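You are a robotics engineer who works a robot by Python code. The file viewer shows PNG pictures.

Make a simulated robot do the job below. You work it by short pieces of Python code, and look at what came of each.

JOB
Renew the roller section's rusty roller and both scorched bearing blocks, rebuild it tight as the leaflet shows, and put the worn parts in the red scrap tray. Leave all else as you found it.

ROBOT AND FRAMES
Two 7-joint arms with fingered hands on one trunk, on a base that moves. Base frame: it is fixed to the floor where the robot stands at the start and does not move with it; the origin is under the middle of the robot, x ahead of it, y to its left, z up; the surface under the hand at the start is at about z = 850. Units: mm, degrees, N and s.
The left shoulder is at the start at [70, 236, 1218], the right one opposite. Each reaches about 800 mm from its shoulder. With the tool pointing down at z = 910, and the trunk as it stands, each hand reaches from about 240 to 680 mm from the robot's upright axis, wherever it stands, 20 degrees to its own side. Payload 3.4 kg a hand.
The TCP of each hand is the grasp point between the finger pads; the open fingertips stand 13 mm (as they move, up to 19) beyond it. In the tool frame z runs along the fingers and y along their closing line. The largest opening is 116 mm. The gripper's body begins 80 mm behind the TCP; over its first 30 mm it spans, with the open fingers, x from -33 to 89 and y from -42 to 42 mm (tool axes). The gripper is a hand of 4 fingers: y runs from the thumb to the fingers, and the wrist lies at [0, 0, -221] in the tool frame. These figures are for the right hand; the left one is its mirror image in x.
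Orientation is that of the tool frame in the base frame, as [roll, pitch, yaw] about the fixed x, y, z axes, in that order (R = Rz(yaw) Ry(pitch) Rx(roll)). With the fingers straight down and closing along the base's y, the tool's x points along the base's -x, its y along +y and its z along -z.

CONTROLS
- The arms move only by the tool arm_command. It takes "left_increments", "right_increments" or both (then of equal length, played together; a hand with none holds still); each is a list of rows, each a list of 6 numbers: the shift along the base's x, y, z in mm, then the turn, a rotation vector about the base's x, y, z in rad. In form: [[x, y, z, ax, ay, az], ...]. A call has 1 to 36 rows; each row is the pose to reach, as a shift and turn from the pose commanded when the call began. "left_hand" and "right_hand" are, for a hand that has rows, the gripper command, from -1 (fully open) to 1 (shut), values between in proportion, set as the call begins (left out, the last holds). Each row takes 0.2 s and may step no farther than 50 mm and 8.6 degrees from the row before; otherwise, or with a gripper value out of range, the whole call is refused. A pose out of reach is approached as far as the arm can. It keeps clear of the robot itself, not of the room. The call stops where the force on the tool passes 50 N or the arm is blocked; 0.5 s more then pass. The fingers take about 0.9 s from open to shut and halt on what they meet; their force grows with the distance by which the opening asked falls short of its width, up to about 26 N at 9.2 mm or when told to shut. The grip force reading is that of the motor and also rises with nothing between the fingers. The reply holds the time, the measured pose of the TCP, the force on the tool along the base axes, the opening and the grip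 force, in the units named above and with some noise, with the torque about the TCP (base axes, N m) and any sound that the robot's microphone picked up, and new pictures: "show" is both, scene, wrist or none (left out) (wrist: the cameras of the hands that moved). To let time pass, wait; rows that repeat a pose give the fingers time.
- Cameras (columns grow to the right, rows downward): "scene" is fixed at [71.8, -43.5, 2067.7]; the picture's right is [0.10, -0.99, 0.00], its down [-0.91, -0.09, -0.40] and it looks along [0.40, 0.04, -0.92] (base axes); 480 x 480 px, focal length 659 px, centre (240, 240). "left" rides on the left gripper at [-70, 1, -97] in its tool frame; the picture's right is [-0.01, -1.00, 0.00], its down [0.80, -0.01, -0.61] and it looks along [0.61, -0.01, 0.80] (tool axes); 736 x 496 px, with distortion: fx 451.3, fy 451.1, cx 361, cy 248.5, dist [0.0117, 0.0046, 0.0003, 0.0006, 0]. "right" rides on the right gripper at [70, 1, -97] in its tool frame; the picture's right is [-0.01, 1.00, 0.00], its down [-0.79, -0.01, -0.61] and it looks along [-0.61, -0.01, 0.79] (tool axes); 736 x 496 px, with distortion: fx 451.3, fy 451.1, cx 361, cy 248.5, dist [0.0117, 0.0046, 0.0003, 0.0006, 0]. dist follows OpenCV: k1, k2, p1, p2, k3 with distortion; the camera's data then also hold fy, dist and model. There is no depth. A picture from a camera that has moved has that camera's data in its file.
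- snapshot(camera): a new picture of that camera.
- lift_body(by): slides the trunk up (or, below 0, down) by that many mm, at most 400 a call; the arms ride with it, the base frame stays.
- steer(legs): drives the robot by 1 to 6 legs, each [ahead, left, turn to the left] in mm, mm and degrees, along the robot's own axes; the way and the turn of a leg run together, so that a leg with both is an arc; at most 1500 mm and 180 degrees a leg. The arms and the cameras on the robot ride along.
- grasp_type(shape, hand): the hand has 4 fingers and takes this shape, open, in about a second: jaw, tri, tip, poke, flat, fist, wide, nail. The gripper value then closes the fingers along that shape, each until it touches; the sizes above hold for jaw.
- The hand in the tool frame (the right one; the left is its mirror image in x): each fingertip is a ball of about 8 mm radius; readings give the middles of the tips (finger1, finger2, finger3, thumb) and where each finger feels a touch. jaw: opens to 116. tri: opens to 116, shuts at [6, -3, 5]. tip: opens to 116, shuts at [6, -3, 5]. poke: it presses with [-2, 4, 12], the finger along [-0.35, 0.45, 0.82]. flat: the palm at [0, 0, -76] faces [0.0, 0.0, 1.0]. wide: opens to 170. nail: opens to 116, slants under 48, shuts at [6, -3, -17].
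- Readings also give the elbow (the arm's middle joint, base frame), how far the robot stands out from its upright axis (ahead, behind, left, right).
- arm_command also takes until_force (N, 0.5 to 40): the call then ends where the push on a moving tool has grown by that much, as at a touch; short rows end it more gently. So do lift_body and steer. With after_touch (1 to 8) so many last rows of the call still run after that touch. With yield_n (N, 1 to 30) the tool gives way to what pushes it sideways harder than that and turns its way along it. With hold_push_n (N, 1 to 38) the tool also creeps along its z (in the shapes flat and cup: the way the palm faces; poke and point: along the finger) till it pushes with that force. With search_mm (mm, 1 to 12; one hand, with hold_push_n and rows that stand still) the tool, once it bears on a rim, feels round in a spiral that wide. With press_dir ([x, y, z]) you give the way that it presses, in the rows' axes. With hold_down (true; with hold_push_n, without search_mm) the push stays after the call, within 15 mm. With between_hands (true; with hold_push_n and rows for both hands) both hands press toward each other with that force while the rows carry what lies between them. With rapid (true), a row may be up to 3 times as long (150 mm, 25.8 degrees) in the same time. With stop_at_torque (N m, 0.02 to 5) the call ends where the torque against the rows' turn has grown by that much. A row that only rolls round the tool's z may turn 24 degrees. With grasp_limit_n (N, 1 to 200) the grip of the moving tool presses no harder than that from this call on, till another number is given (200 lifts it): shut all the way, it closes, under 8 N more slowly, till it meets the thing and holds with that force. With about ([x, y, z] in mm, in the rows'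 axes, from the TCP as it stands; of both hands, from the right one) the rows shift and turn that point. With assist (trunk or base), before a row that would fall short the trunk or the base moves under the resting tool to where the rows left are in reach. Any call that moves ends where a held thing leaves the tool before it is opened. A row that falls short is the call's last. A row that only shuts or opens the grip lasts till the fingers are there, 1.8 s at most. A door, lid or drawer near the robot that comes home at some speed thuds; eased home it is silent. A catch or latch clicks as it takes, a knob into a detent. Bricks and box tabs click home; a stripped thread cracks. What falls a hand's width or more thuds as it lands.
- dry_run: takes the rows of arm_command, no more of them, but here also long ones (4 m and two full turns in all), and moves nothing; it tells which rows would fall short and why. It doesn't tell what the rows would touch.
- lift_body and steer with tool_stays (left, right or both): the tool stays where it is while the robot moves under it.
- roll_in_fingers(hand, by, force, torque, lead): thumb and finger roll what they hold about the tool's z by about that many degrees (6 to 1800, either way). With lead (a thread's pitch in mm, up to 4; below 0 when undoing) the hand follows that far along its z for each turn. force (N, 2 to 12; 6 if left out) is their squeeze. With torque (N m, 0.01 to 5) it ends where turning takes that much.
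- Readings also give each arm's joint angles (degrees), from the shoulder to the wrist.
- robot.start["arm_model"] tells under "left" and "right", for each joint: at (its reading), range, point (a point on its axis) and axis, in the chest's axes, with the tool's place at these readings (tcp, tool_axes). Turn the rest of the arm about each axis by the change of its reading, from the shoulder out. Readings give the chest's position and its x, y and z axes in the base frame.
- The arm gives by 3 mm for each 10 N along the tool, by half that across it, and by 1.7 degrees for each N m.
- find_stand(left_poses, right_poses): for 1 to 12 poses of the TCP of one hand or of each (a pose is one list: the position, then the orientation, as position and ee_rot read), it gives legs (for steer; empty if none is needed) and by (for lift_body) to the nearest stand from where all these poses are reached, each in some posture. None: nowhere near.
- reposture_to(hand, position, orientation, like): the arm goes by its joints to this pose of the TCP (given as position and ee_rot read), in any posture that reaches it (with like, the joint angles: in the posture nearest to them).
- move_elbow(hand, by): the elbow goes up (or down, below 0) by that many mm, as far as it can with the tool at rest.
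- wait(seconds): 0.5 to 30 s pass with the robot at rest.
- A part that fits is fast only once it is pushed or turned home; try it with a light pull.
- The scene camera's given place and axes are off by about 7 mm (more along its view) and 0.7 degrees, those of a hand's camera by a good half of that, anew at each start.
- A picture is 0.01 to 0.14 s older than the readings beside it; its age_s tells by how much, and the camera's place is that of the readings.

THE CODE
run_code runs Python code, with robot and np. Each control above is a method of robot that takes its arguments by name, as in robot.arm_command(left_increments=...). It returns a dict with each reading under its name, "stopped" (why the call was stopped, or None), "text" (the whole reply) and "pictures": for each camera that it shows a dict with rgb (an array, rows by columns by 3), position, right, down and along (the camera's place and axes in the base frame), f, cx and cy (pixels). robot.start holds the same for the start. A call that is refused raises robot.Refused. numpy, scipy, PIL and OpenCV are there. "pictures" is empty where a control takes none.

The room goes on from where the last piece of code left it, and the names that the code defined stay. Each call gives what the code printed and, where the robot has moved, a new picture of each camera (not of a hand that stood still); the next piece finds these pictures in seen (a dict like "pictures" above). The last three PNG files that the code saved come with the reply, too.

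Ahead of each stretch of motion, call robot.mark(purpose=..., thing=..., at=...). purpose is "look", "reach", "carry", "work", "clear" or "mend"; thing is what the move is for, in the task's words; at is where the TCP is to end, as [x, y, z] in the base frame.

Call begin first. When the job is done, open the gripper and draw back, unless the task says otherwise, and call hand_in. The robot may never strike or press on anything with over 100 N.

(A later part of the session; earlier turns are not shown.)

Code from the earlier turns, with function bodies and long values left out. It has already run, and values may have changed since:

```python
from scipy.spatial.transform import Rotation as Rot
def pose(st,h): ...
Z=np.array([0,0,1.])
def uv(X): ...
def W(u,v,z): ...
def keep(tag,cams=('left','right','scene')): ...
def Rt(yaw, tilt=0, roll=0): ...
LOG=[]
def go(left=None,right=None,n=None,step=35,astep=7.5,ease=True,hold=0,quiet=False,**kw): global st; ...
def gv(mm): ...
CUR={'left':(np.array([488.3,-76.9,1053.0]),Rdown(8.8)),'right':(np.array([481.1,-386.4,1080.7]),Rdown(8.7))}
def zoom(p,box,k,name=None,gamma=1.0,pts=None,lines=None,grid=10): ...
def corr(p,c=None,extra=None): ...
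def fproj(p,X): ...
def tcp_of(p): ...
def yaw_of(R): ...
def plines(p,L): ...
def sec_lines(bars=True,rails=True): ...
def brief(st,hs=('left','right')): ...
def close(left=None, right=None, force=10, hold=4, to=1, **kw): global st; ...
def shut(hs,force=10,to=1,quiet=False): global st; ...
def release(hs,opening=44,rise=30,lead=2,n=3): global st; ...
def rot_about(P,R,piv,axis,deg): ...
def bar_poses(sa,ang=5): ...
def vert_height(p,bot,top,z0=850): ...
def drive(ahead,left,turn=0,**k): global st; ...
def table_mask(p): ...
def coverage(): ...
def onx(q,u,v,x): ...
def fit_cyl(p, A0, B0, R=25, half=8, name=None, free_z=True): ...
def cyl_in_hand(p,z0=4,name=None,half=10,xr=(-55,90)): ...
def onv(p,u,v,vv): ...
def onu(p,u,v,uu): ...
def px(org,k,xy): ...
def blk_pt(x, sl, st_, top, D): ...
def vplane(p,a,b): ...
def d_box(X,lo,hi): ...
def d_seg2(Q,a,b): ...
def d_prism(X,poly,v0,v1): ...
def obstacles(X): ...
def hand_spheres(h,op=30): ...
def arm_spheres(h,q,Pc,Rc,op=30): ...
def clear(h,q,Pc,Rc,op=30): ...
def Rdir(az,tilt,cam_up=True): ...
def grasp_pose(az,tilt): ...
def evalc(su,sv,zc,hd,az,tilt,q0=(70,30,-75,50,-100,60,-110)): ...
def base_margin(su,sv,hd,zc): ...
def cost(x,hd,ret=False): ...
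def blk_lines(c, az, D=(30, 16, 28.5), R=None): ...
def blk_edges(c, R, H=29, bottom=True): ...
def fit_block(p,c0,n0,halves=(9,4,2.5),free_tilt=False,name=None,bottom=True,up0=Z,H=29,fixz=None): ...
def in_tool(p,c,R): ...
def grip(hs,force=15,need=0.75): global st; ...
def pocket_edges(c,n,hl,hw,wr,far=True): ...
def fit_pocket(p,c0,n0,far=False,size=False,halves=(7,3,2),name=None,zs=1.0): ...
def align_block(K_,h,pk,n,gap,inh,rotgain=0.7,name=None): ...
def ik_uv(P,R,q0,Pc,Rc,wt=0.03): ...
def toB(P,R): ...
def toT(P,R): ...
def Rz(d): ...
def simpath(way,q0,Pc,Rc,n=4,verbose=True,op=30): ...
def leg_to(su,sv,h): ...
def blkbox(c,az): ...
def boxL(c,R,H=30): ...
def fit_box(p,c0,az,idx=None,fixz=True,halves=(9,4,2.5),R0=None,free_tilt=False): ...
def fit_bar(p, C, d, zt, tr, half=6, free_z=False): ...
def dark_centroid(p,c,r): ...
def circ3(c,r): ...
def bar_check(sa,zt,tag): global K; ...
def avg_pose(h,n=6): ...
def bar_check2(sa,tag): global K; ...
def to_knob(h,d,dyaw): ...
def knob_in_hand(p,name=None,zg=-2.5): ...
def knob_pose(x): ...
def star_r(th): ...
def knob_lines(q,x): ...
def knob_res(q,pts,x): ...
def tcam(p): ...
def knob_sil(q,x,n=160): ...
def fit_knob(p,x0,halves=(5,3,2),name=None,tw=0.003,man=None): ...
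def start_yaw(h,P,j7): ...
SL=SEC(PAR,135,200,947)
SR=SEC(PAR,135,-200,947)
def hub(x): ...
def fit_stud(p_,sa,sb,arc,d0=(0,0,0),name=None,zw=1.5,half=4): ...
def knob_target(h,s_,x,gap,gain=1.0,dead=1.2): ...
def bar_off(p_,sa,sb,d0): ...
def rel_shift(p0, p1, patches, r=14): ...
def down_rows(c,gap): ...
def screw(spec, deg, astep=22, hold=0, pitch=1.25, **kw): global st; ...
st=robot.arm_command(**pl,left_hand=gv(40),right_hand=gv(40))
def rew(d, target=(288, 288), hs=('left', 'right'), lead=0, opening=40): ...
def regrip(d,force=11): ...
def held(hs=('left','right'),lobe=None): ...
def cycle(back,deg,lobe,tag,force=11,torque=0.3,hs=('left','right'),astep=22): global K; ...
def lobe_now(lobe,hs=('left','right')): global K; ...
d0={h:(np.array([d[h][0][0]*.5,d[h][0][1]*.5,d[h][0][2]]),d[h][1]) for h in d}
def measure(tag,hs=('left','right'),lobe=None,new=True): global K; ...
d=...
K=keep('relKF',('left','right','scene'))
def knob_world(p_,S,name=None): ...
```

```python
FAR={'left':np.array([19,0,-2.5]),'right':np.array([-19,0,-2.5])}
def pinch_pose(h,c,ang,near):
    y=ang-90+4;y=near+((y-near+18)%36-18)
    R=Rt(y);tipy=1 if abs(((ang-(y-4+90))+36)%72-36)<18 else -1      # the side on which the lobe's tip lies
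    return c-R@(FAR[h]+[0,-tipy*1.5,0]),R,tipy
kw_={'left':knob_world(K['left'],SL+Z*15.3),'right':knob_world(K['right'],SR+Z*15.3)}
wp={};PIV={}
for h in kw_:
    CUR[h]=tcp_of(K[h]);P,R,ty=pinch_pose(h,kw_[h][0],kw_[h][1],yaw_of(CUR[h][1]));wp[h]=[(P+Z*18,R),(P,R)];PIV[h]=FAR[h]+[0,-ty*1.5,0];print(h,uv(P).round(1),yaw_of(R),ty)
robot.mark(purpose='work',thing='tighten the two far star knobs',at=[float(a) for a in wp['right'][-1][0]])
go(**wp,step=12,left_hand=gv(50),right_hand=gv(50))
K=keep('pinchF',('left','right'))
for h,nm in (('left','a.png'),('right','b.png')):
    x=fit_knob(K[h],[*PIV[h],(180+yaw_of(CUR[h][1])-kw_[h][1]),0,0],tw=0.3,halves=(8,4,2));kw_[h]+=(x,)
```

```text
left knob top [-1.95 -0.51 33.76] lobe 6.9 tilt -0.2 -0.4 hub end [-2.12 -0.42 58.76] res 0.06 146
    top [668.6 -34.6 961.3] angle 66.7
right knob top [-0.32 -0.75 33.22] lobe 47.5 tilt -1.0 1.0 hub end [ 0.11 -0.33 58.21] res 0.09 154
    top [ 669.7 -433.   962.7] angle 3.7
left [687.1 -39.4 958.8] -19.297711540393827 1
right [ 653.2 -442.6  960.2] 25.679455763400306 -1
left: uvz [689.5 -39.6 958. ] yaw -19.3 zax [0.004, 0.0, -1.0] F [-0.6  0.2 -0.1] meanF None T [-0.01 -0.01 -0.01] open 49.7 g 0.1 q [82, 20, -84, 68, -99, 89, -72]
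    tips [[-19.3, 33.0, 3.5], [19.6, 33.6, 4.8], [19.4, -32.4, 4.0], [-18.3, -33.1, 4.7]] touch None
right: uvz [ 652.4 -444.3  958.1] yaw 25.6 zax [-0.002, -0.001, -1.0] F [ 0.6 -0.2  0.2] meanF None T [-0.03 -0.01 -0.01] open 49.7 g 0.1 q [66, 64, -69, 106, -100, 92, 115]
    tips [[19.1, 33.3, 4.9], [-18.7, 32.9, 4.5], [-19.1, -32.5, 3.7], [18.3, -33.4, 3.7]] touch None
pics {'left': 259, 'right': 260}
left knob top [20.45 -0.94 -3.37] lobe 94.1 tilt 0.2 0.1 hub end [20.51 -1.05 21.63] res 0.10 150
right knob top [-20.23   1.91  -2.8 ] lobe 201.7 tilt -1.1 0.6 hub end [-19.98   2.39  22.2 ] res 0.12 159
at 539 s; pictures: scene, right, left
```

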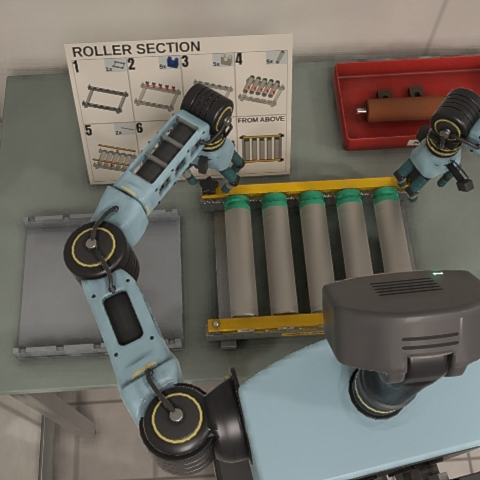

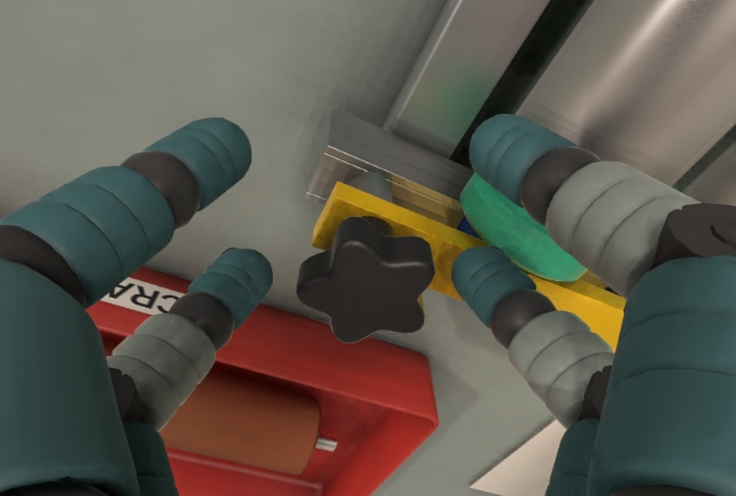

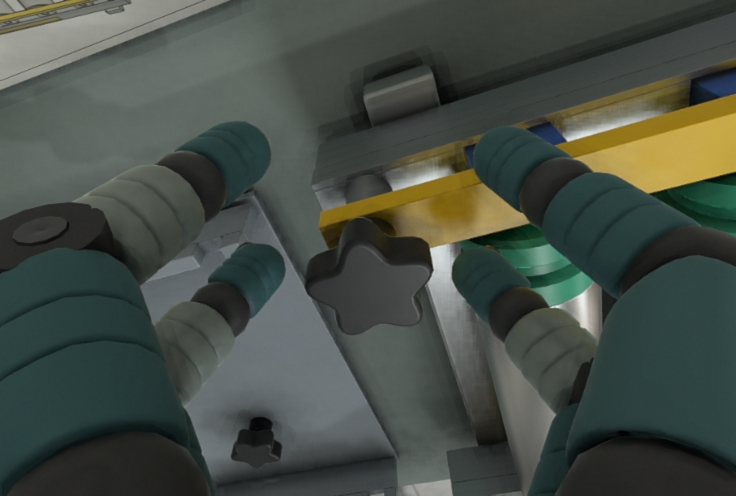

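```python
def pinch_turn(xs,deg,force=24):
    cor={}
    for h,x in xs.items():
        e=x[:3]-PIV[h];e[2]=0;cor[h]=(*uv(CUR[h][1]@e),0)
    close(**cor,force=force,hold=4)
    if not grip(list(xs),force=force,need=0.7): print('GRIP?');return
    screw({h:(PIV[h],(0,0,0)) for h in xs},deg,astep=5.6,stop_at_torque=0.55)
    for h in xs:
        P,R=pose(st,h);o=R@PIV[h];print('>>',h,'torque about the knob %.2f'%(st[h+'_torque'][2]-np.cross(o/1000,st[h+'_wrist_force'])[2]))
pinch_turn({h:kw_[h][3] for h in kw_},42)
K=keep('pinchedF',('left','right'))
```

```text
left: uvz [688.7 -39.1 959. ] yaw -19.3 zax [0.003, -0.001, -1.0] F [-0.4  0.2 -0.2] meanF [-0.1 -0.   0.1] T [-0.01  0.04 -0.05] open 17.2 g 0.0 q [82, 20, -84, 68, -99, 89, -72]
    tips [[-19.4, 13.8, 5.1], [19.4, 25.5, 4.3], [18.7, -25.4, 4.7], [-17.9, -12.2, 5.0]] touch None
right: uvz [ 653.2 -443.6  958.5] yaw 25.6 zax [-0.002, -0.001, -1.0] F [-0.2  0.2 -0.9] meanF [ 0.3 -0.2  0.1] T [ 0.01  0.01 -0.04] open 16.4 g 0.2 q [66, 63, -69, 106, -100, 92, 115]
    tips [[19.1, 13.5, 4.7], [-19.4, 24.4, 4.8], [-18.7, -24.4, 4.4], [19.5, -11.5, 5.3]] touch [None, [-14.0, 17.3, 5.6], None, None]
left: uvz [688.6 -39.5 959.7] yaw -19.5 zax [0.003, -0.001, -1.0] F [-1.3  1.1 -1.6] meanF [-0.5  0.6 -0.1] T [ 0.02 -0.01 -0.18] open 5.9 g 23.8 q [81, 20, -84, 68, -99, 89, -72]
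    tips [[-19.3, 6.3, 5.2], [19.3, 22.1, 4.1], [18.7, -21.0, 4.0], [-17.5, -2.9, 4.4]] touch [None, [18.2, 17.7, 4.3], [14.9, -18.2, 4.0], None]
right: uvz [ 653.5 -443.2  958.1] yaw 25.5 zax [0.0, -0.0, -1.0] F [ 2.2  0.2 -1.1] meanF [ 0.7  0.4 -0.5] T [-0.04 -0.02 -0.01] open 9.3 g 24.4 q [66, 63, -69, 106, -101, 92, 115]
    tips [[18.3, 6.3, 3.2], [-18.5, 21.0, 4.5], [-18.6, -21.6, 3.2], [18.8, -3.1, 3.9]] touch [None, [-18.7, 16.2, 3.9], [-18.6, -17.1, 3.7], None]
left: uvz [680.9 -52.6 957.9] yaw -60.9 zax [0.0, -0.008, -1.0] F [  3.8 -10.2  -3.5] meanF None T [-0.08 -0.08  0.4 ] open 5.5 g 23.7 q [82, 20, -86, 70, -97, 88, -111]
    tips [[-19.3, 6.3, 5.2], [18.6, 15.5, 2.3], [18.6, -16.7, 2.7], [-17.5, -2.9, 4.4]] touch [None, [18.6, 13.2, 3.7], [20.1, -15.5, 3.1], None]
right: uvz [ 650.7 -431.3  957.8] yaw -15.4 zax [-0.001, 0.002, -1.0] F [-3.4  0.1 -2. ] meanF None T [-0.01  0.1   0.51] open 9.2 g 23.6 q [66, 62, -69, 106, -101, 93, 158]
    tips [[18.3, 6.3, 3.2], [-19.2, 20.4, 4.3], [-18.6, -21.6, 3.2], [18.8, -3.1, 3.9]] touch [None, [-20.3, 16.2, 4.1], [-16.8, -16.5, 4.5], None]
>> left torque about the knob 0.35
>> right torque about the knob 0.52
pics {'left': 261, 'right': 262}
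at 547 s; pictures: scene, right, left
```

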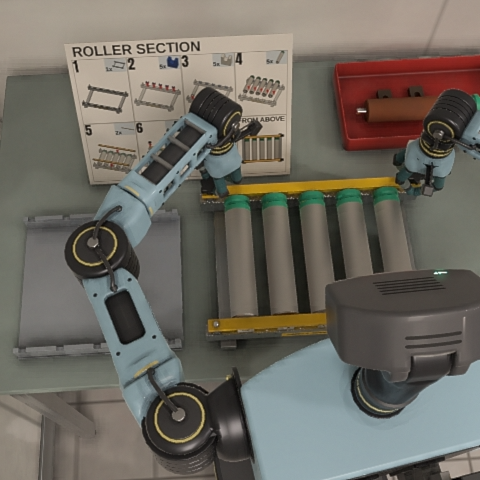

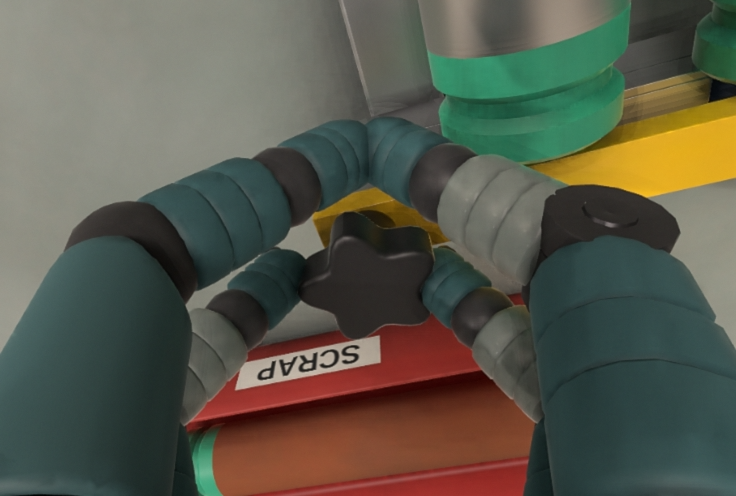

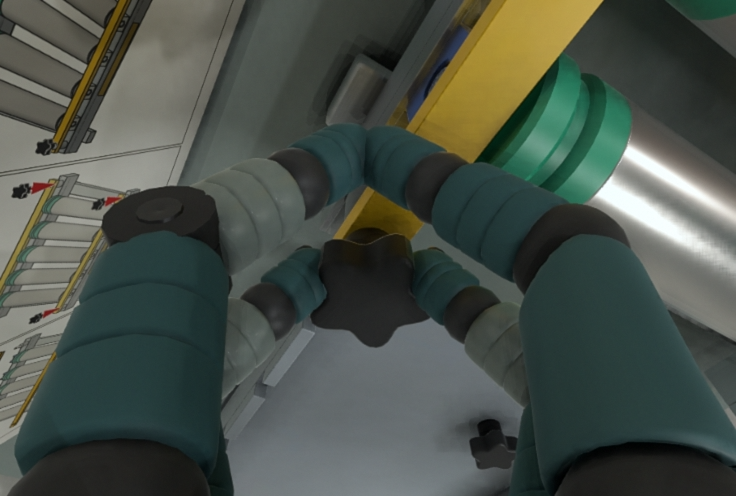

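```python
print([l for x_ in LOG[-6:] for l in x_['text'].split('\n') if 'sound' in l or 'heard' in l or 'crack' in l])
robot.mark(purpose='clear',thing='the two far star knobs',at=[float(a) for a in SR+Z*52])
shut(['left','right'],force=3,quiet=True)
release(['left','right'],opening=48,rise=40,lead=3,n=3)
K=keep('relKF2',('left','right','scene'))
a_=knob_world(K['left'],SL+Z*15.3);b_=knob_world(K['right'],SR+Z*15.3)
for h,nm,S in (('left','a.png',SL),('right','b.png',SR)):
    p=corr(K[h]);q=fproj(p,S)[0].astype(int);zoom(p,(q[0]-90,q[1]-70,q[0]+90,q[1]+110),4,nm,gamma=.6,grid=20,lines=plines(p,sec_lines(rails=False)))
```

```text
[]
left: uvz [679.2 -49.3 999.5] yaw -61.4 zax [0.002, -0.003, -1.0] F [-0.5  0.6 -0.3] meanF None T [ 0.    0.02 -0.01] open 47.6 g 0.1 q [86, 21, -84, 72, -95, 93, -111]
    tips [[-19.3, 32.2, 5.1], [20.0, 32.5, 4.2], [18.7, -31.9, 3.6], [-16.7, -32.9, 4.3]] touch None
right: uvz [ 651.7 -430.1  997.8] yaw -16.4 zax [0.006, 0.0, -1.0] F [0.5 0.1 0.5] meanF None T [ 0.02 -0.    0.03] open 48.2 g 0.0 q [70, 62, -66, 107, -98, 98, 159]
    tips [[19.5, 31.3, 5.0], [-19.8, 32.5, 4.0], [-19.7, -31.4, 4.5], [18.9, -31.8, 5.4]] touch None
pics {'left': 263, 'right': 264, 'scene': 265}
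left knob top [19.62 -0.78 37.54] lobe 63.8 tilt -0.4 -0.0 hub end [19.6  -0.61 62.54] res 0.10 155
    top [668.3 -33.2 961.7] angle 54.7
right knob top [-18.12   2.22  37.14] lobe 50.4 tilt -0.1 0.7 hub end [-17.82   2.28  62.14] res 0.10 158
    top [ 671.1 -433.2  962.4] angle 41.3
at 553 s; pictures: scene, right, left, a.png, b.png
```

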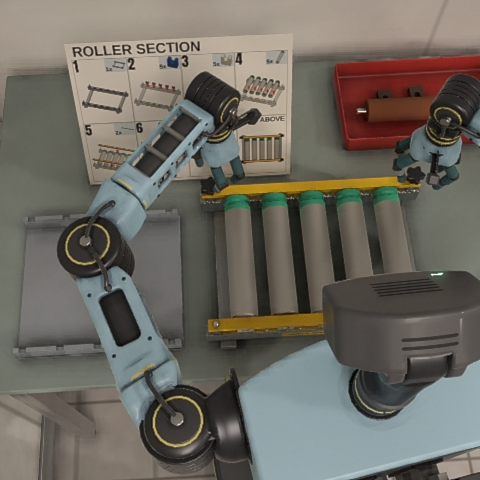

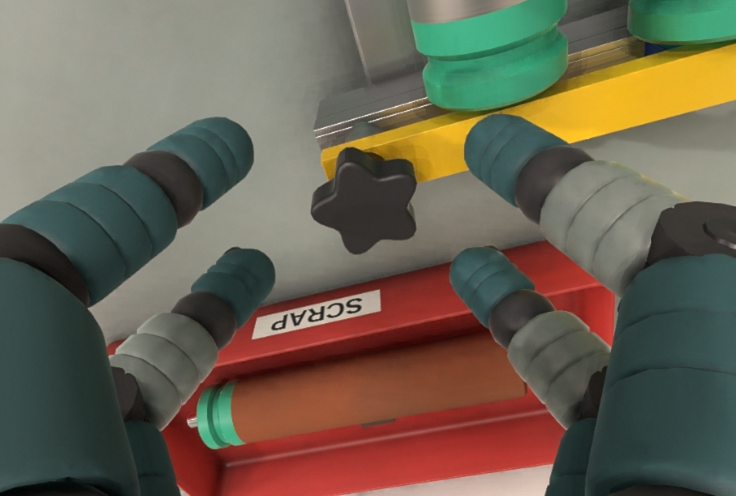

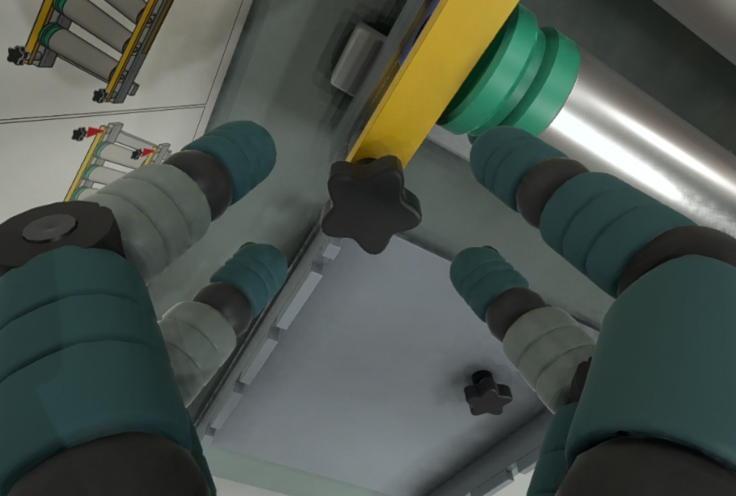

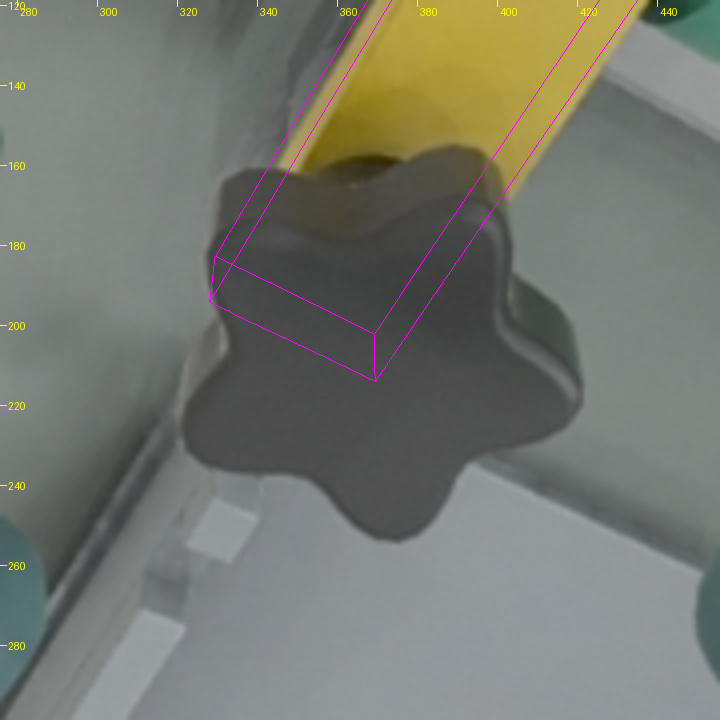

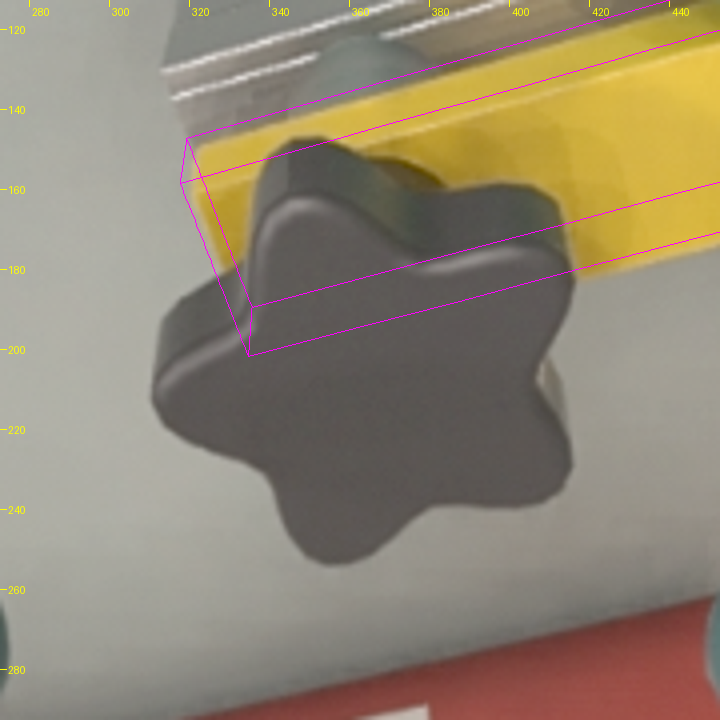

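```python
def pinch_pose(h,c,ang,near,pre=1.5):
    y=ang-90+pre;y=near+((y-near+18)%36-18)
    R=Rt(y);tipy=1 if abs(((ang-(y-pre+90))+36)%72-36)<18 else -1
    return c-R@(FAR[h]+[0,-tipy*2.5,0]),R,tipy
h='left';CUR[h]=tcp_of(K[h])
P,R,ty=pinch_pose(h,a_[0],a_[1],yaw_of(CUR[h][1])+5);PIV[h]=FAR[h]+[0,-ty*2.5,0];print(uv(P).round(1),yaw_of(R),ty)
robot.mark(purpose='work',thing='tighten the far left star knob',at=[float(a) for a in P])
go(left=[(P+Z*18,R),(P,R)],step=13,left_hand=gv(48))
K=keep('pinchF3',('left',))
x=fit_knob(K[h],[*PIV[h],(180+yaw_of(CUR[h][1])-a_[1]),0,0],tw=0.3,halves=(8,4,2),name='a.png')
```

```text
[672.5 -51.9 959.2] -69.82623303042885 -1
left: uvz [674.1 -51.3 959.2] yaw -69.7 zax [-0.004, 0.0, -1.0] F [-0.7  0.2 -0.1] meanF None T [-0.   -0.01  0.01] open 47.6 g 0.0 q [82, 21, -86, 72, -97, 89, -118]
    tips [[-19.3, 32.2, 5.1], [20.0, 32.5, 4.2], [18.7, -31.9, 3.6], [-16.7, -32.9, 4.3]] touch None
pics {'left': 266}
left knob top [19.05  2.15 -2.57] lobe 54.9 tilt 0.6 0.3 hub end [19.17  1.9  22.43] res 0.10 157
at 554 s; pictures: scene, left, a.png
```

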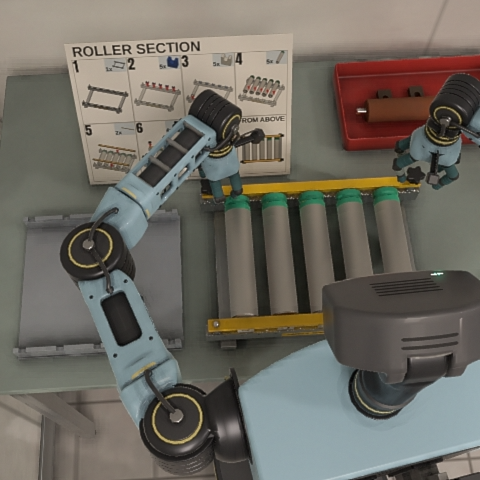

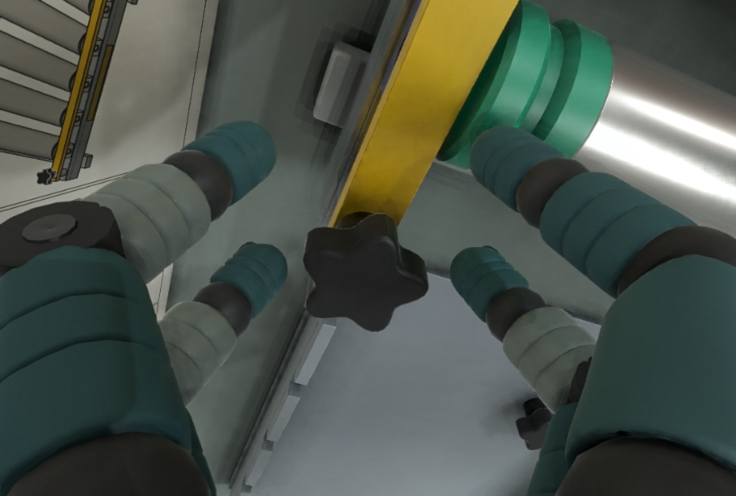

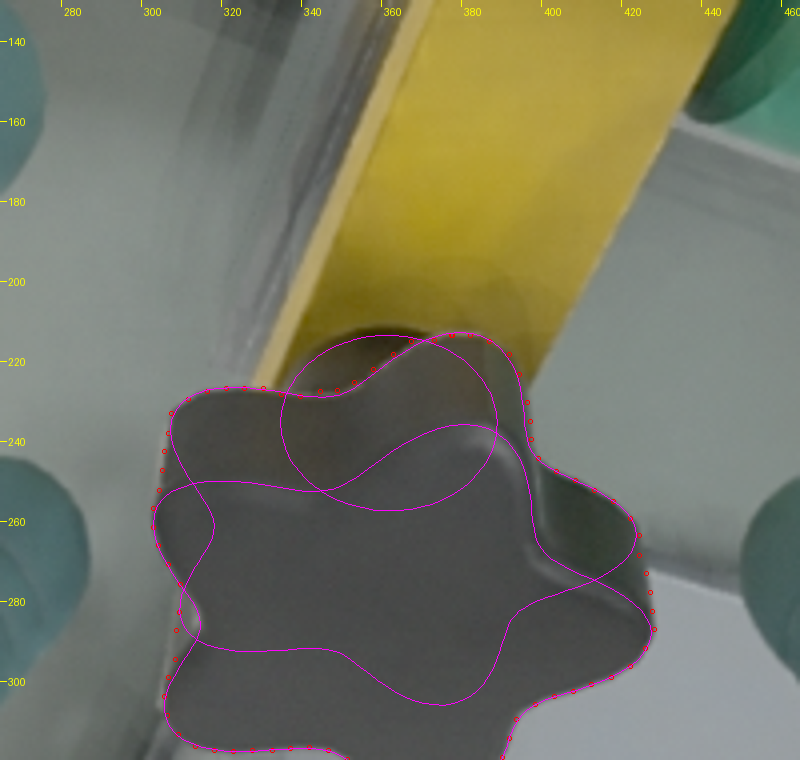

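```python
pinch_turn({'left':x},26)
K=keep('pinchedF3',('left',))
print([l for x_ in LOG[-3:] for l in x_['text'].split('\n') if 'sound' in l or 'heard' in l or 'crack' in l])
robot.mark(purpose='clear',thing='far left star knob',at=[float(a) for a in SL+Z*52])
shut(['left'],force=3,quiet=True)
release(['left'],opening=44,rise=40,lead=3,n=3)
K=keep('relKF3',('left',));a_=knob_world(K['left'],SL+Z*15.3)
```

```text
left: uvz [673.6 -49.6 956.5] yaw -69.8 zax [-0.002, -0.001, -1.0] F [-0.7  0.3 -1.5] meanF [-0.3 -0.1 -1.3] T [-0.03  0.01 -0.05] open 6.9 g 24.0 q [82, 21, -86, 72, -97, 89, -118]
    tips [[-18.8, 6.8, 3.5], [18.6, 21.1, 4.1], [18.5, -21.8, 4.8], [-18.1, -3.5, 3.2]] touch [None, [19.6, 16.3, 4.0], [18.1, -17.1, 4.3], None]
left: uvz [673.6 -49.5 956.5] yaw -69.8 zax [-0.002, -0.001, -1.0] F [-0.8  0.4 -1.8] meanF [-0.4 -0.3 -1.8] T [-0.03  0.   -0.02] open 6.9 g 23.5 q [82, 21, -86, 72, -97, 89, -118]
    tips [[-18.8, 6.8, 3.5], [18.6, 21.1, 4.1], [18.5, -21.8, 4.8], [-18.1, -3.5, 3.2]] touch [None, [18.8, 15.6, 3.8], [17.8, -16.9, 4.0], None]
left: uvz [665.9 -47.7 957.2] yaw -95.5 zax [0.003, -0.0, -1.0] F [1.9 7.8 0.1] meanF None T [ 0.02 -0.01 -0.03] open 5.9 g 24.0 q [82, 23, -87, 76, -97, 88, -143]
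    tips [[-18.8, 6.8, 3.5], [18.8, 19.8, 4.1], [18.7, -20.1, 3.3], [-18.1, -3.5, 3.2]] touch [None, [17.3, 15.9, 3.5], [14.5, -14.8, 3.8], None]
>> left torque about the knob -0.03
pics {'left': 267}
[]
left: uvz [665.8 -52.1 998.9] yaw -95.7 zax [0.0, 0.003, -1.0] F [ 0.4 -0.6  0.6] meanF None T [ 0.02 -0.03 -0.03] open 42.1 g 0.1 q [86, 23, -85, 77, -94, 93, -142]
    tips [[-19.7, 29.4, 5.2], [19.1, 30.4, 5.2], [19.0, -30.2, 5.0], [-18.2, -30.0, 4.7]] touch None
pics {'left': 268}
left knob top [18.38  2.93 37.52] lobe 37.5 tilt -0.0 0.1 hub end [18.43  2.94 62.52] res 0.08 158
    top [669.1 -32.7 962.1] angle 46.8
at 568 s; pictures: scene, left
```

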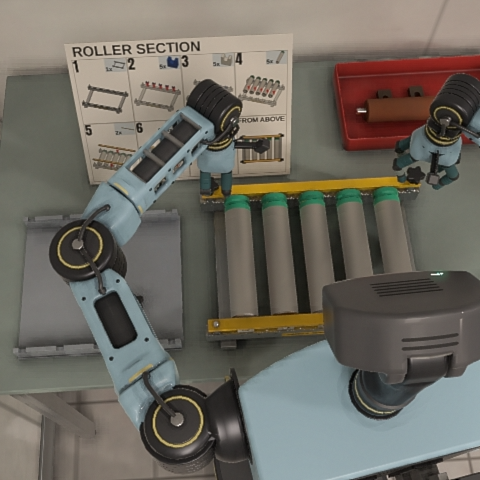

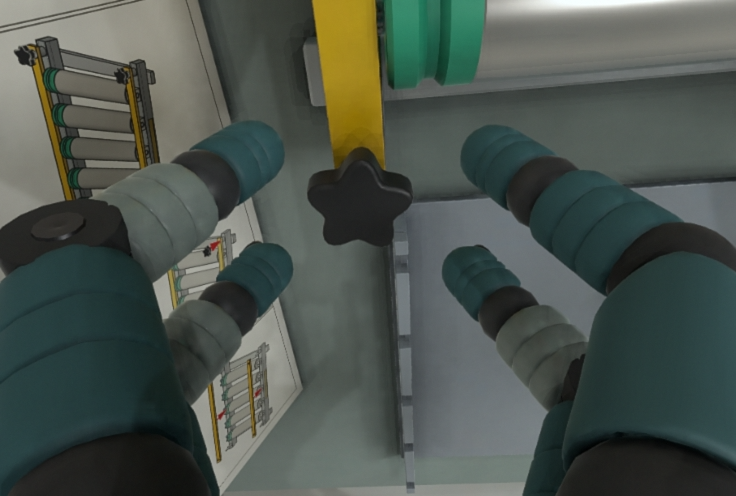

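```python
kL=W(469.9,121,882.5);kR=W(455,-545.5,876.5)
robot.mark(purpose='reach',thing='the two near star knobs',at=[float(a) for a in kR-Z*2.5])
a,l,t=leg_to(70,-235,0);print(a,l,t)
drive(a,l,t,tool_stays='left')
K=keep('standN',('left','right','scene'))
```

```text
-78.40881114697765 5.842859041248041 -9.8
[99.9, -222.1, 8.6] [  65.97 -234.43    0.  ]
left: uvz [662.7 -52.3 998.1] yaw -95.8 zax [-0.002, -0.003, -1.0] F [ 0.6 -0.9 -0.4] meanF None T [-0.01  0.01 -0.02] open 42.1 g 0.0 q [87, 27, -84, 62, -94, 92, -151]
    tips [[-19.7, 29.4, 5.2], [19.1, 30.4, 5.2], [19.0, -30.2, 5.0], [-18.2, -30.0, 4.7]] touch None
right: uvz [ 530.4 -515.2  998.3] yaw -26.2 zax [0.005, 0.002, -1.0] F [-0.  -0.3 -0.1] meanF None T [ 0.03 -0.01 -0.05] open 48.2 g 0.1 q [70, 62, -66, 107, -98, 98, 159]
    tips [[19.5, 31.3, 5.0], [-19.8, 32.5, 4.0], [-19.7, -31.4, 4.5], [18.9, -31.8, 5.4]] touch None
pics {'left': 269, 'right': 270, 'scene': 271}
at 570 s; pictures: scene, right
```

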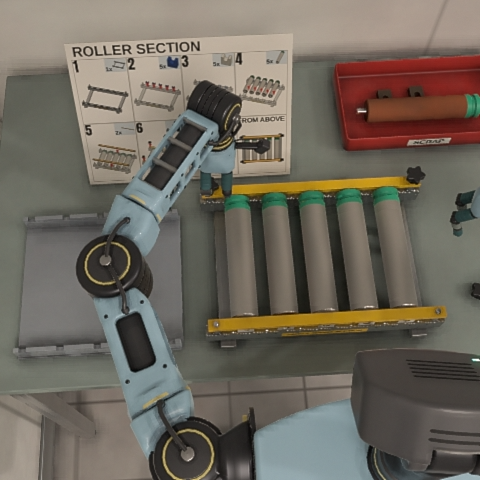

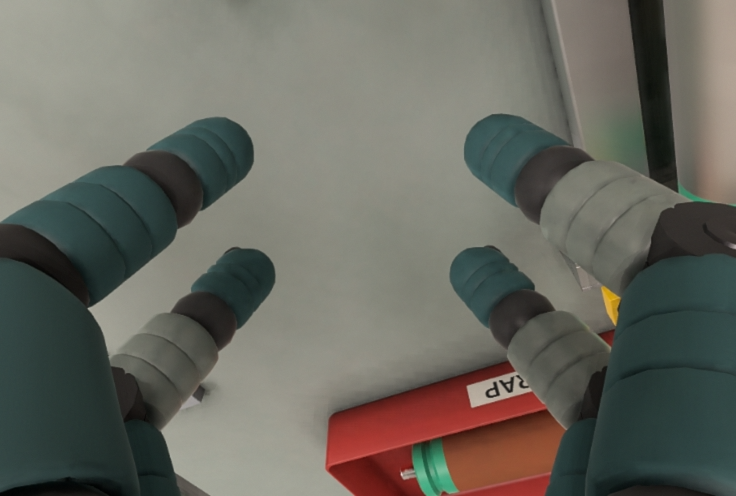

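```python
def roll_to(spec,n,**kw):
    # spec: hand -> (end point, counter-clockwise turn); the descent comes late
    global st
    pl={}
    for h,(P1,deg) in spec.items():
        P0,R0=CUR[h];rows=[];ax=-R0[:,2]
        for i in range(1,n+1):
            f=i/n;g=f-0.3*np.sin(2*np.pi*f)/(2*np.pi);hz=min(1,g/0.85);vz=max(0,(g-0.4)/0.6)**1.5
            d=(P1-P0)*[hz,hz,vz];rows.append([float(x) for x in np.r_[d,ax*np.radians(deg*f)]])
        pl[h+'_increments']=rows
    t=robot.dry_run(**pl)['text'];print(t.split('\n')[0])
    if not t.startswith('every'): return
    st=robot.arm_command(**pl,**kw);LOG.append(st)
    for h,(P1,deg) in spec.items(): CUR[h]=(P1,Rot.from_rotvec(-CUR[h][1][:,2]*np.radians(deg)).as_matrix()@CUR[h][1]) if not st.get('stopped') else pose(st,h)
    brief(st,list(spec));return st
if roll_to({'left':(kL+Z*42,272),'right':(kR+Z*42,302)},15,left_hand=gv(42),right_hand=gv(42)):
    K=keep('hoverKN',('left','right','scene'))
    a_=knob_world(K['left'],kL,name=None);b_=knob_world(K['right'],kR,name=None)
```

```text
every row is in reach
Traceback (most recent call last):
  File "code182", line 16, in <module>
    if roll_to({'left':(kL+Z*42,272),'right':(kR+Z*42,302)},15,left_hand=gv(42),right_hand=gv(42)):
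       ~~~~~~~^^^^^^^^^^^^^^^^^^^^^^^^^^^^^^^^^^^^^^^^^^^^^^^^^^^^^^^^^^^^^^^^^^^^^^^^^^^^^^^^^^^^
  File "code182", line 13, in roll_to
    st=robot.arm_command(**pl,**kw);LOG.append(st)
Refused: row 1 steps farther than a row can; nothing moved
at 570 s; pictures: scene
```

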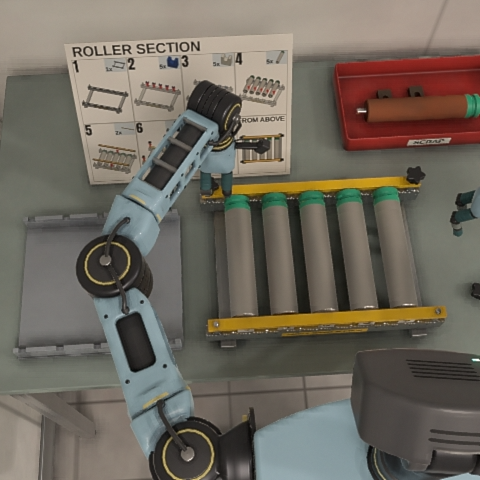

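```python
if roll_to({'left':(kL+Z*42,272),'right':(kR+Z*42,302)},36,left_hand=gv(42),right_hand=gv(42)):
    K=keep('hoverKN',('left','right','scene'))
    a_=knob_world(K['left'],kL,name='a.png');b_=knob_world(K['right'],kR,name='b.png')
```

```text
every row is in reach
left: uvz [466.9 121.7 924.4] yaw 176.1 zax [-0.0, -0.005, -1.0] F [ 0.1 -0.3  0.2] meanF None T [-0.01 -0.01  0.03] open 40.4 g 0.1 q [70, 81, -83, 115, -98, 80, 121]
    tips [[-19.8, 28.6, 4.9], [19.1, 30.4, 5.2], [19.1, -28.8, 5.5], [-18.1, -28.7, 4.8]] touch None
right: uvz [ 453.7 -543.7  917.5] yaw -84.4 zax [-0.0, 0.003, -1.0] F [ 0.4 -0.5  0.4] meanF None T [0.   0.02 0.01] open 41.7 g 0.1 q [62, 78, -77, 121, -102, 81, -142]
    tips [[18.4, 29.2, 4.6], [-19.0, 29.2, 3.9], [-19.4, -28.5, 5.0], [19.4, -29.5, 4.9]] touch None
pics {'left': 272, 'right': 273, 'scene': 274}
left knob top [ 0.65  0.08 42.64] lobe 54.0 tilt -0.2 -0.2 hub end [ 0.57  0.15 67.64] res 0.07 151
    top [469.  120.6 882.5] angle 14.1
right knob top [-1.41  0.04 41.99] lobe -12.9 tilt 0.1 -0.3 hub end [-1.54 -0.02 66.99] res 0.06 150
    top [ 453.9 -545.4  876.3] angle 36.6
at 578 s; pictures: scene, right, left, a.png, b.png
```

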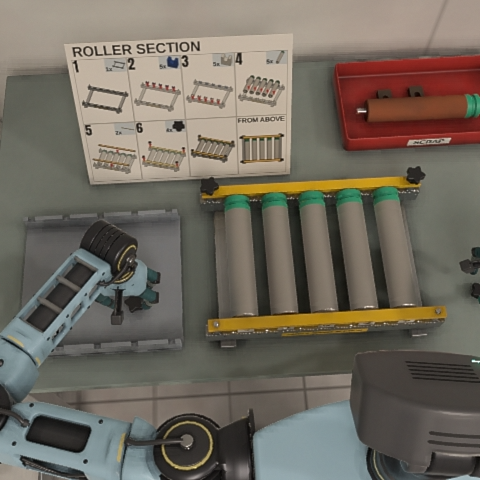

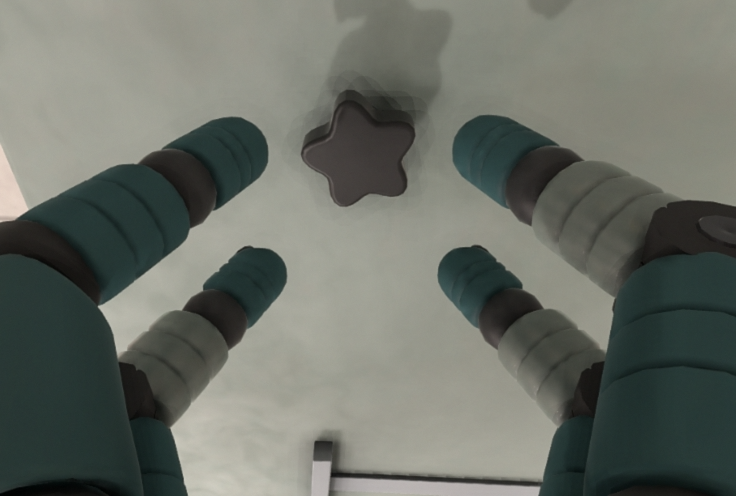

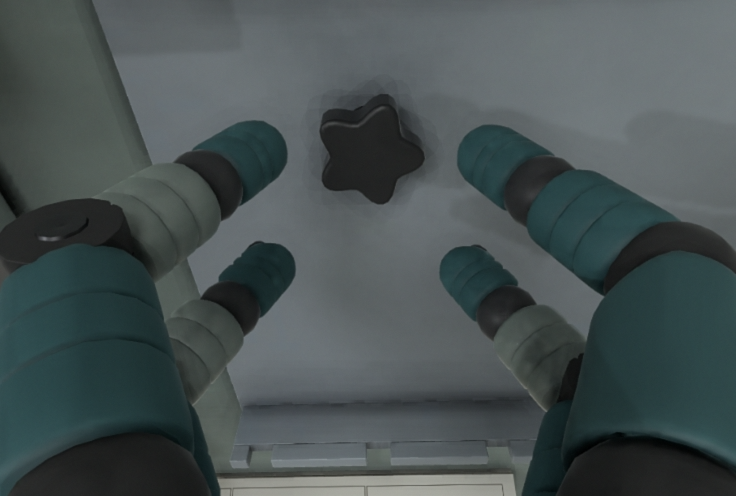

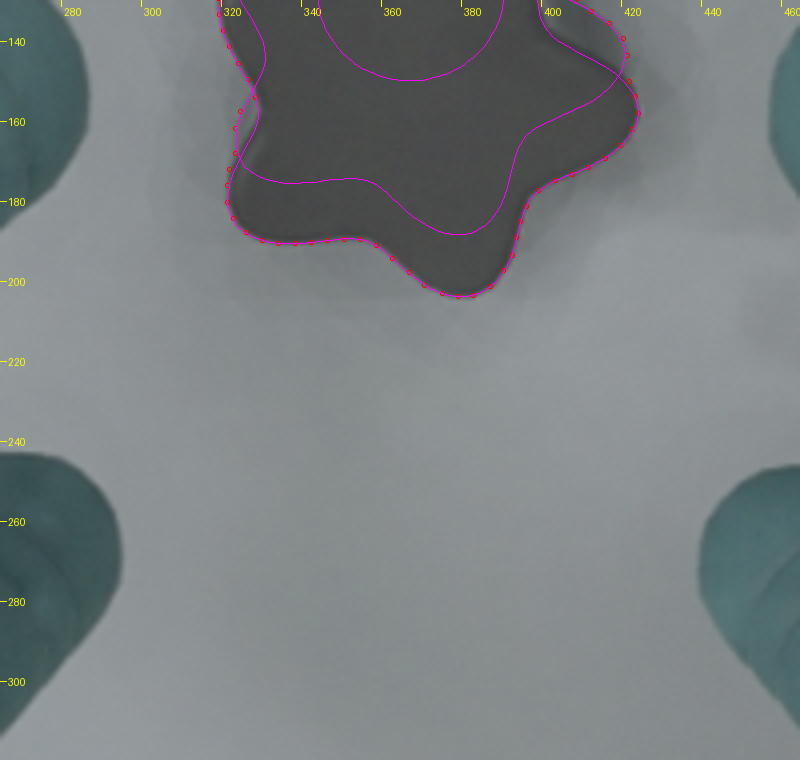

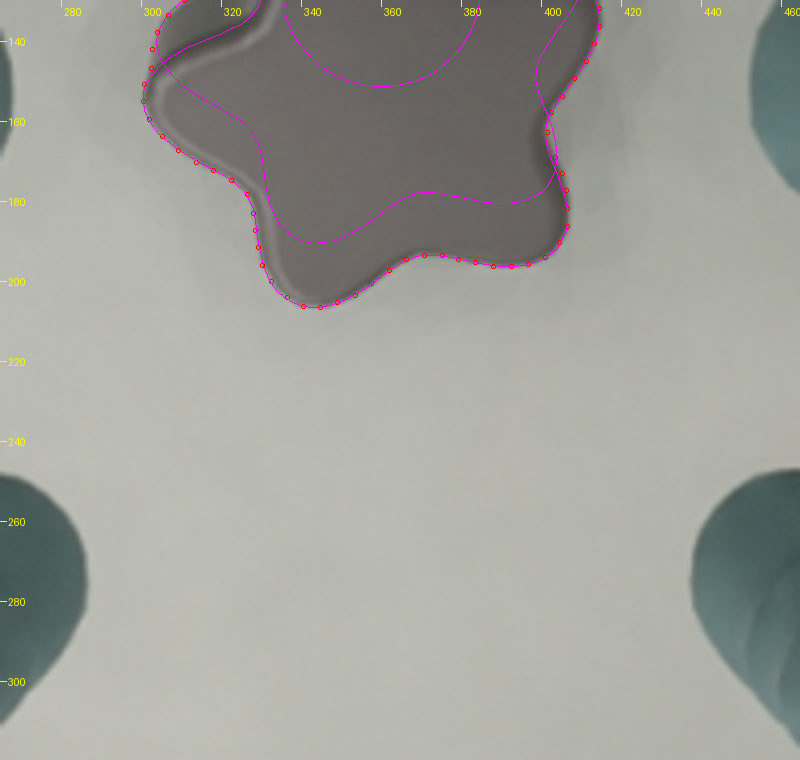

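```python
wp={}
for h,k_,y in (('left',a_,158.1),('right',b_,-71.4)):
    CUR[h]=tcp_of(K[h]);T=k_[0]-Z*2.5;wp[h]=[(T+Z*16,Rt(y)),(T,Rt(y))]
go(**wp,step=14)
d=measure('atKN',lobe={'left':180,'right':216})
if all(np.hypot(*d[h][0][:2])<3 and abs(d[h][0][2]-2.8)<3 for h in d):
    print(regrip(d,9))
    K=keep('gripKN',('left','right'))
    xL=fit_knob(K['left'],[0,0,-3,176,0,0],halves=(8,4,2),name='a.png');xR=fit_knob(K['right'],[0,0,-3,216,0,0],halves=(8,4,2),name='b.png')
```

```text
left: uvz [469.2 120.4 879.6] yaw 158.0 zax [-0.002, -0.005, -1.0] F [-0.  -0.2  0.2] meanF None T [-0.02 -0.01 -0.03] open 40.4 g 0.2 q [66, 78, -86, 112, -102, 74, 103]
    tips [[-19.8, 28.6, 4.9], [19.1, 30.4, 5.2], [19.1, -28.8, 5.5], [-18.1, -28.7, 4.8]] touch None
right: uvz [ 453.7 -545.2  874.9] yaw -71.3 zax [0.003, -0.003, -1.0] F [0.4 0.5 0.4] meanF None T [ 0.    0.   -0.02] open 41.7 g 0.0 q [58, 76, -80, 118, -107, 76, -155]
    tips [[18.4, 29.2, 4.6], [-19.0, 29.2, 3.9], [-19.4, -28.5, 5.0], [19.4, -29.5, 4.9]] touch None
pics {'left': 275, 'right': 276}
left knob top [-0.85 -0.48 -2.55] lobe 179.8 tilt 0.1 0.3 hub end [-0.71 -0.54 22.45] res 0.09 155
    left [-0.6   0.77  2.55] lag 0.2 knob angle 14.1
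right knob top [ 0.17 -0.14 -1.34] lobe 216.2 tilt 0.3 0.1 hub end [ 0.23 -0.25 23.66] res 0.07 146
    right [-0.19  0.12  1.34] lag -0.2 knob angle 36.6
left: uvz [468.1 120.2 878.8] yaw 158.1 zax [-0.001, -0.003, -1.0] F [-0.3  0.5 -0.2] meanF [-0.3 -0.1  0.2] T [0.02 0.03 0.  ] open 7.5 g 6.1 q [66, 78, -86, 112, -102, 74, 103]
    tips [[-19.4, 10.5, 5.5], [19.2, 13.5, 4.1], [18.9, -14.8, 4.6], [-19.3, -9.2, 4.5]] touch [[-18.1, 5.9, 5.3], [15.7, 9.2, 3.9], [13.8, -12.0, 3.9], [-14.8, -5.8, 4.3]]
right: uvz [ 453.5 -545.8  872.4] yaw -71.3 zax [0.001, -0.003, -1.0] F [ 0.4  0.6 -0.5] meanF [ 0.1  0.1 -0.1] T [ 0.    0.   -0.01] open 9.1 g 7.9 q [58, 76, -80, 118, -107, 76, -154]
    tips [[19.8, 13.7, 4.7], [-18.5, 18.6, 4.9], [-19.1, -16.0, 5.2], [18.8, -10.7, 5.0]] touch [[16.4, 7.7, 4.7], [-14.9, 13.0, 5.3], [-13.0, -10.8, 5.3], [14.5, -6.1, 4.0]]
left: uvz [468.2 120.1 878.8] yaw 158.1 zax [-0.001, -0.003, -1.0] F [-0.8 -0.8 -0.4] meanF [ 0.1 -0.4  0.3] T [-0.01  0.    0.02] open 7.4 g 8.2 q [66, 78, -86, 112, -102, 74, 103]
    tips [[-19.4, 10.5, 5.5], [18.6, 14.9, 5.0], [18.9, -14.8, 4.6], [-19.3, -9.2, 4.5]] touch [[-16.6, 6.5, 4.4], [15.6, 8.6, 5.4], [14.0, -12.1, 3.9], [-14.9, -6.4, 4.2]]
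right: uvz [ 453.6 -545.9  872. ] yaw -71.3 zax [0.001, -0.003, -1.0] F [1.9 0.1 0.7] meanF [ 0.   0.4 -0.2] T [-0.02  0.   -0.01] open 8.0 g 7.8 q [58, 76, -80, 118, -107, 76, -154]
    tips [[18.6, 12.4, 4.0], [-19.6, 12.7, 3.7], [-18.6, -4.1, 1.6], [18.8, -10.7, 5.0]] touch [[17.1, 6.4, 3.7], [-13.9, 8.9, 4.5], [-13.9, -9.1, -0.6], [16.8, -7.0, 3.8]]
True
pics {'left': 277, 'right': 278}
left knob top [-1.06 -0.86 -3.45] lobe 173.0 tilt 0.2 -0.1 hub end [-1.11 -0.96 21.55] res 0.07 90
right knob top [ 2.08 -1.6  -4.06] lobe 222.5 tilt -1.9 -2.0 hub end [ 1.23 -0.8  20.91] res 0.08 84
at 582 s; pictures: scene, right, left, a.png, b.png
```

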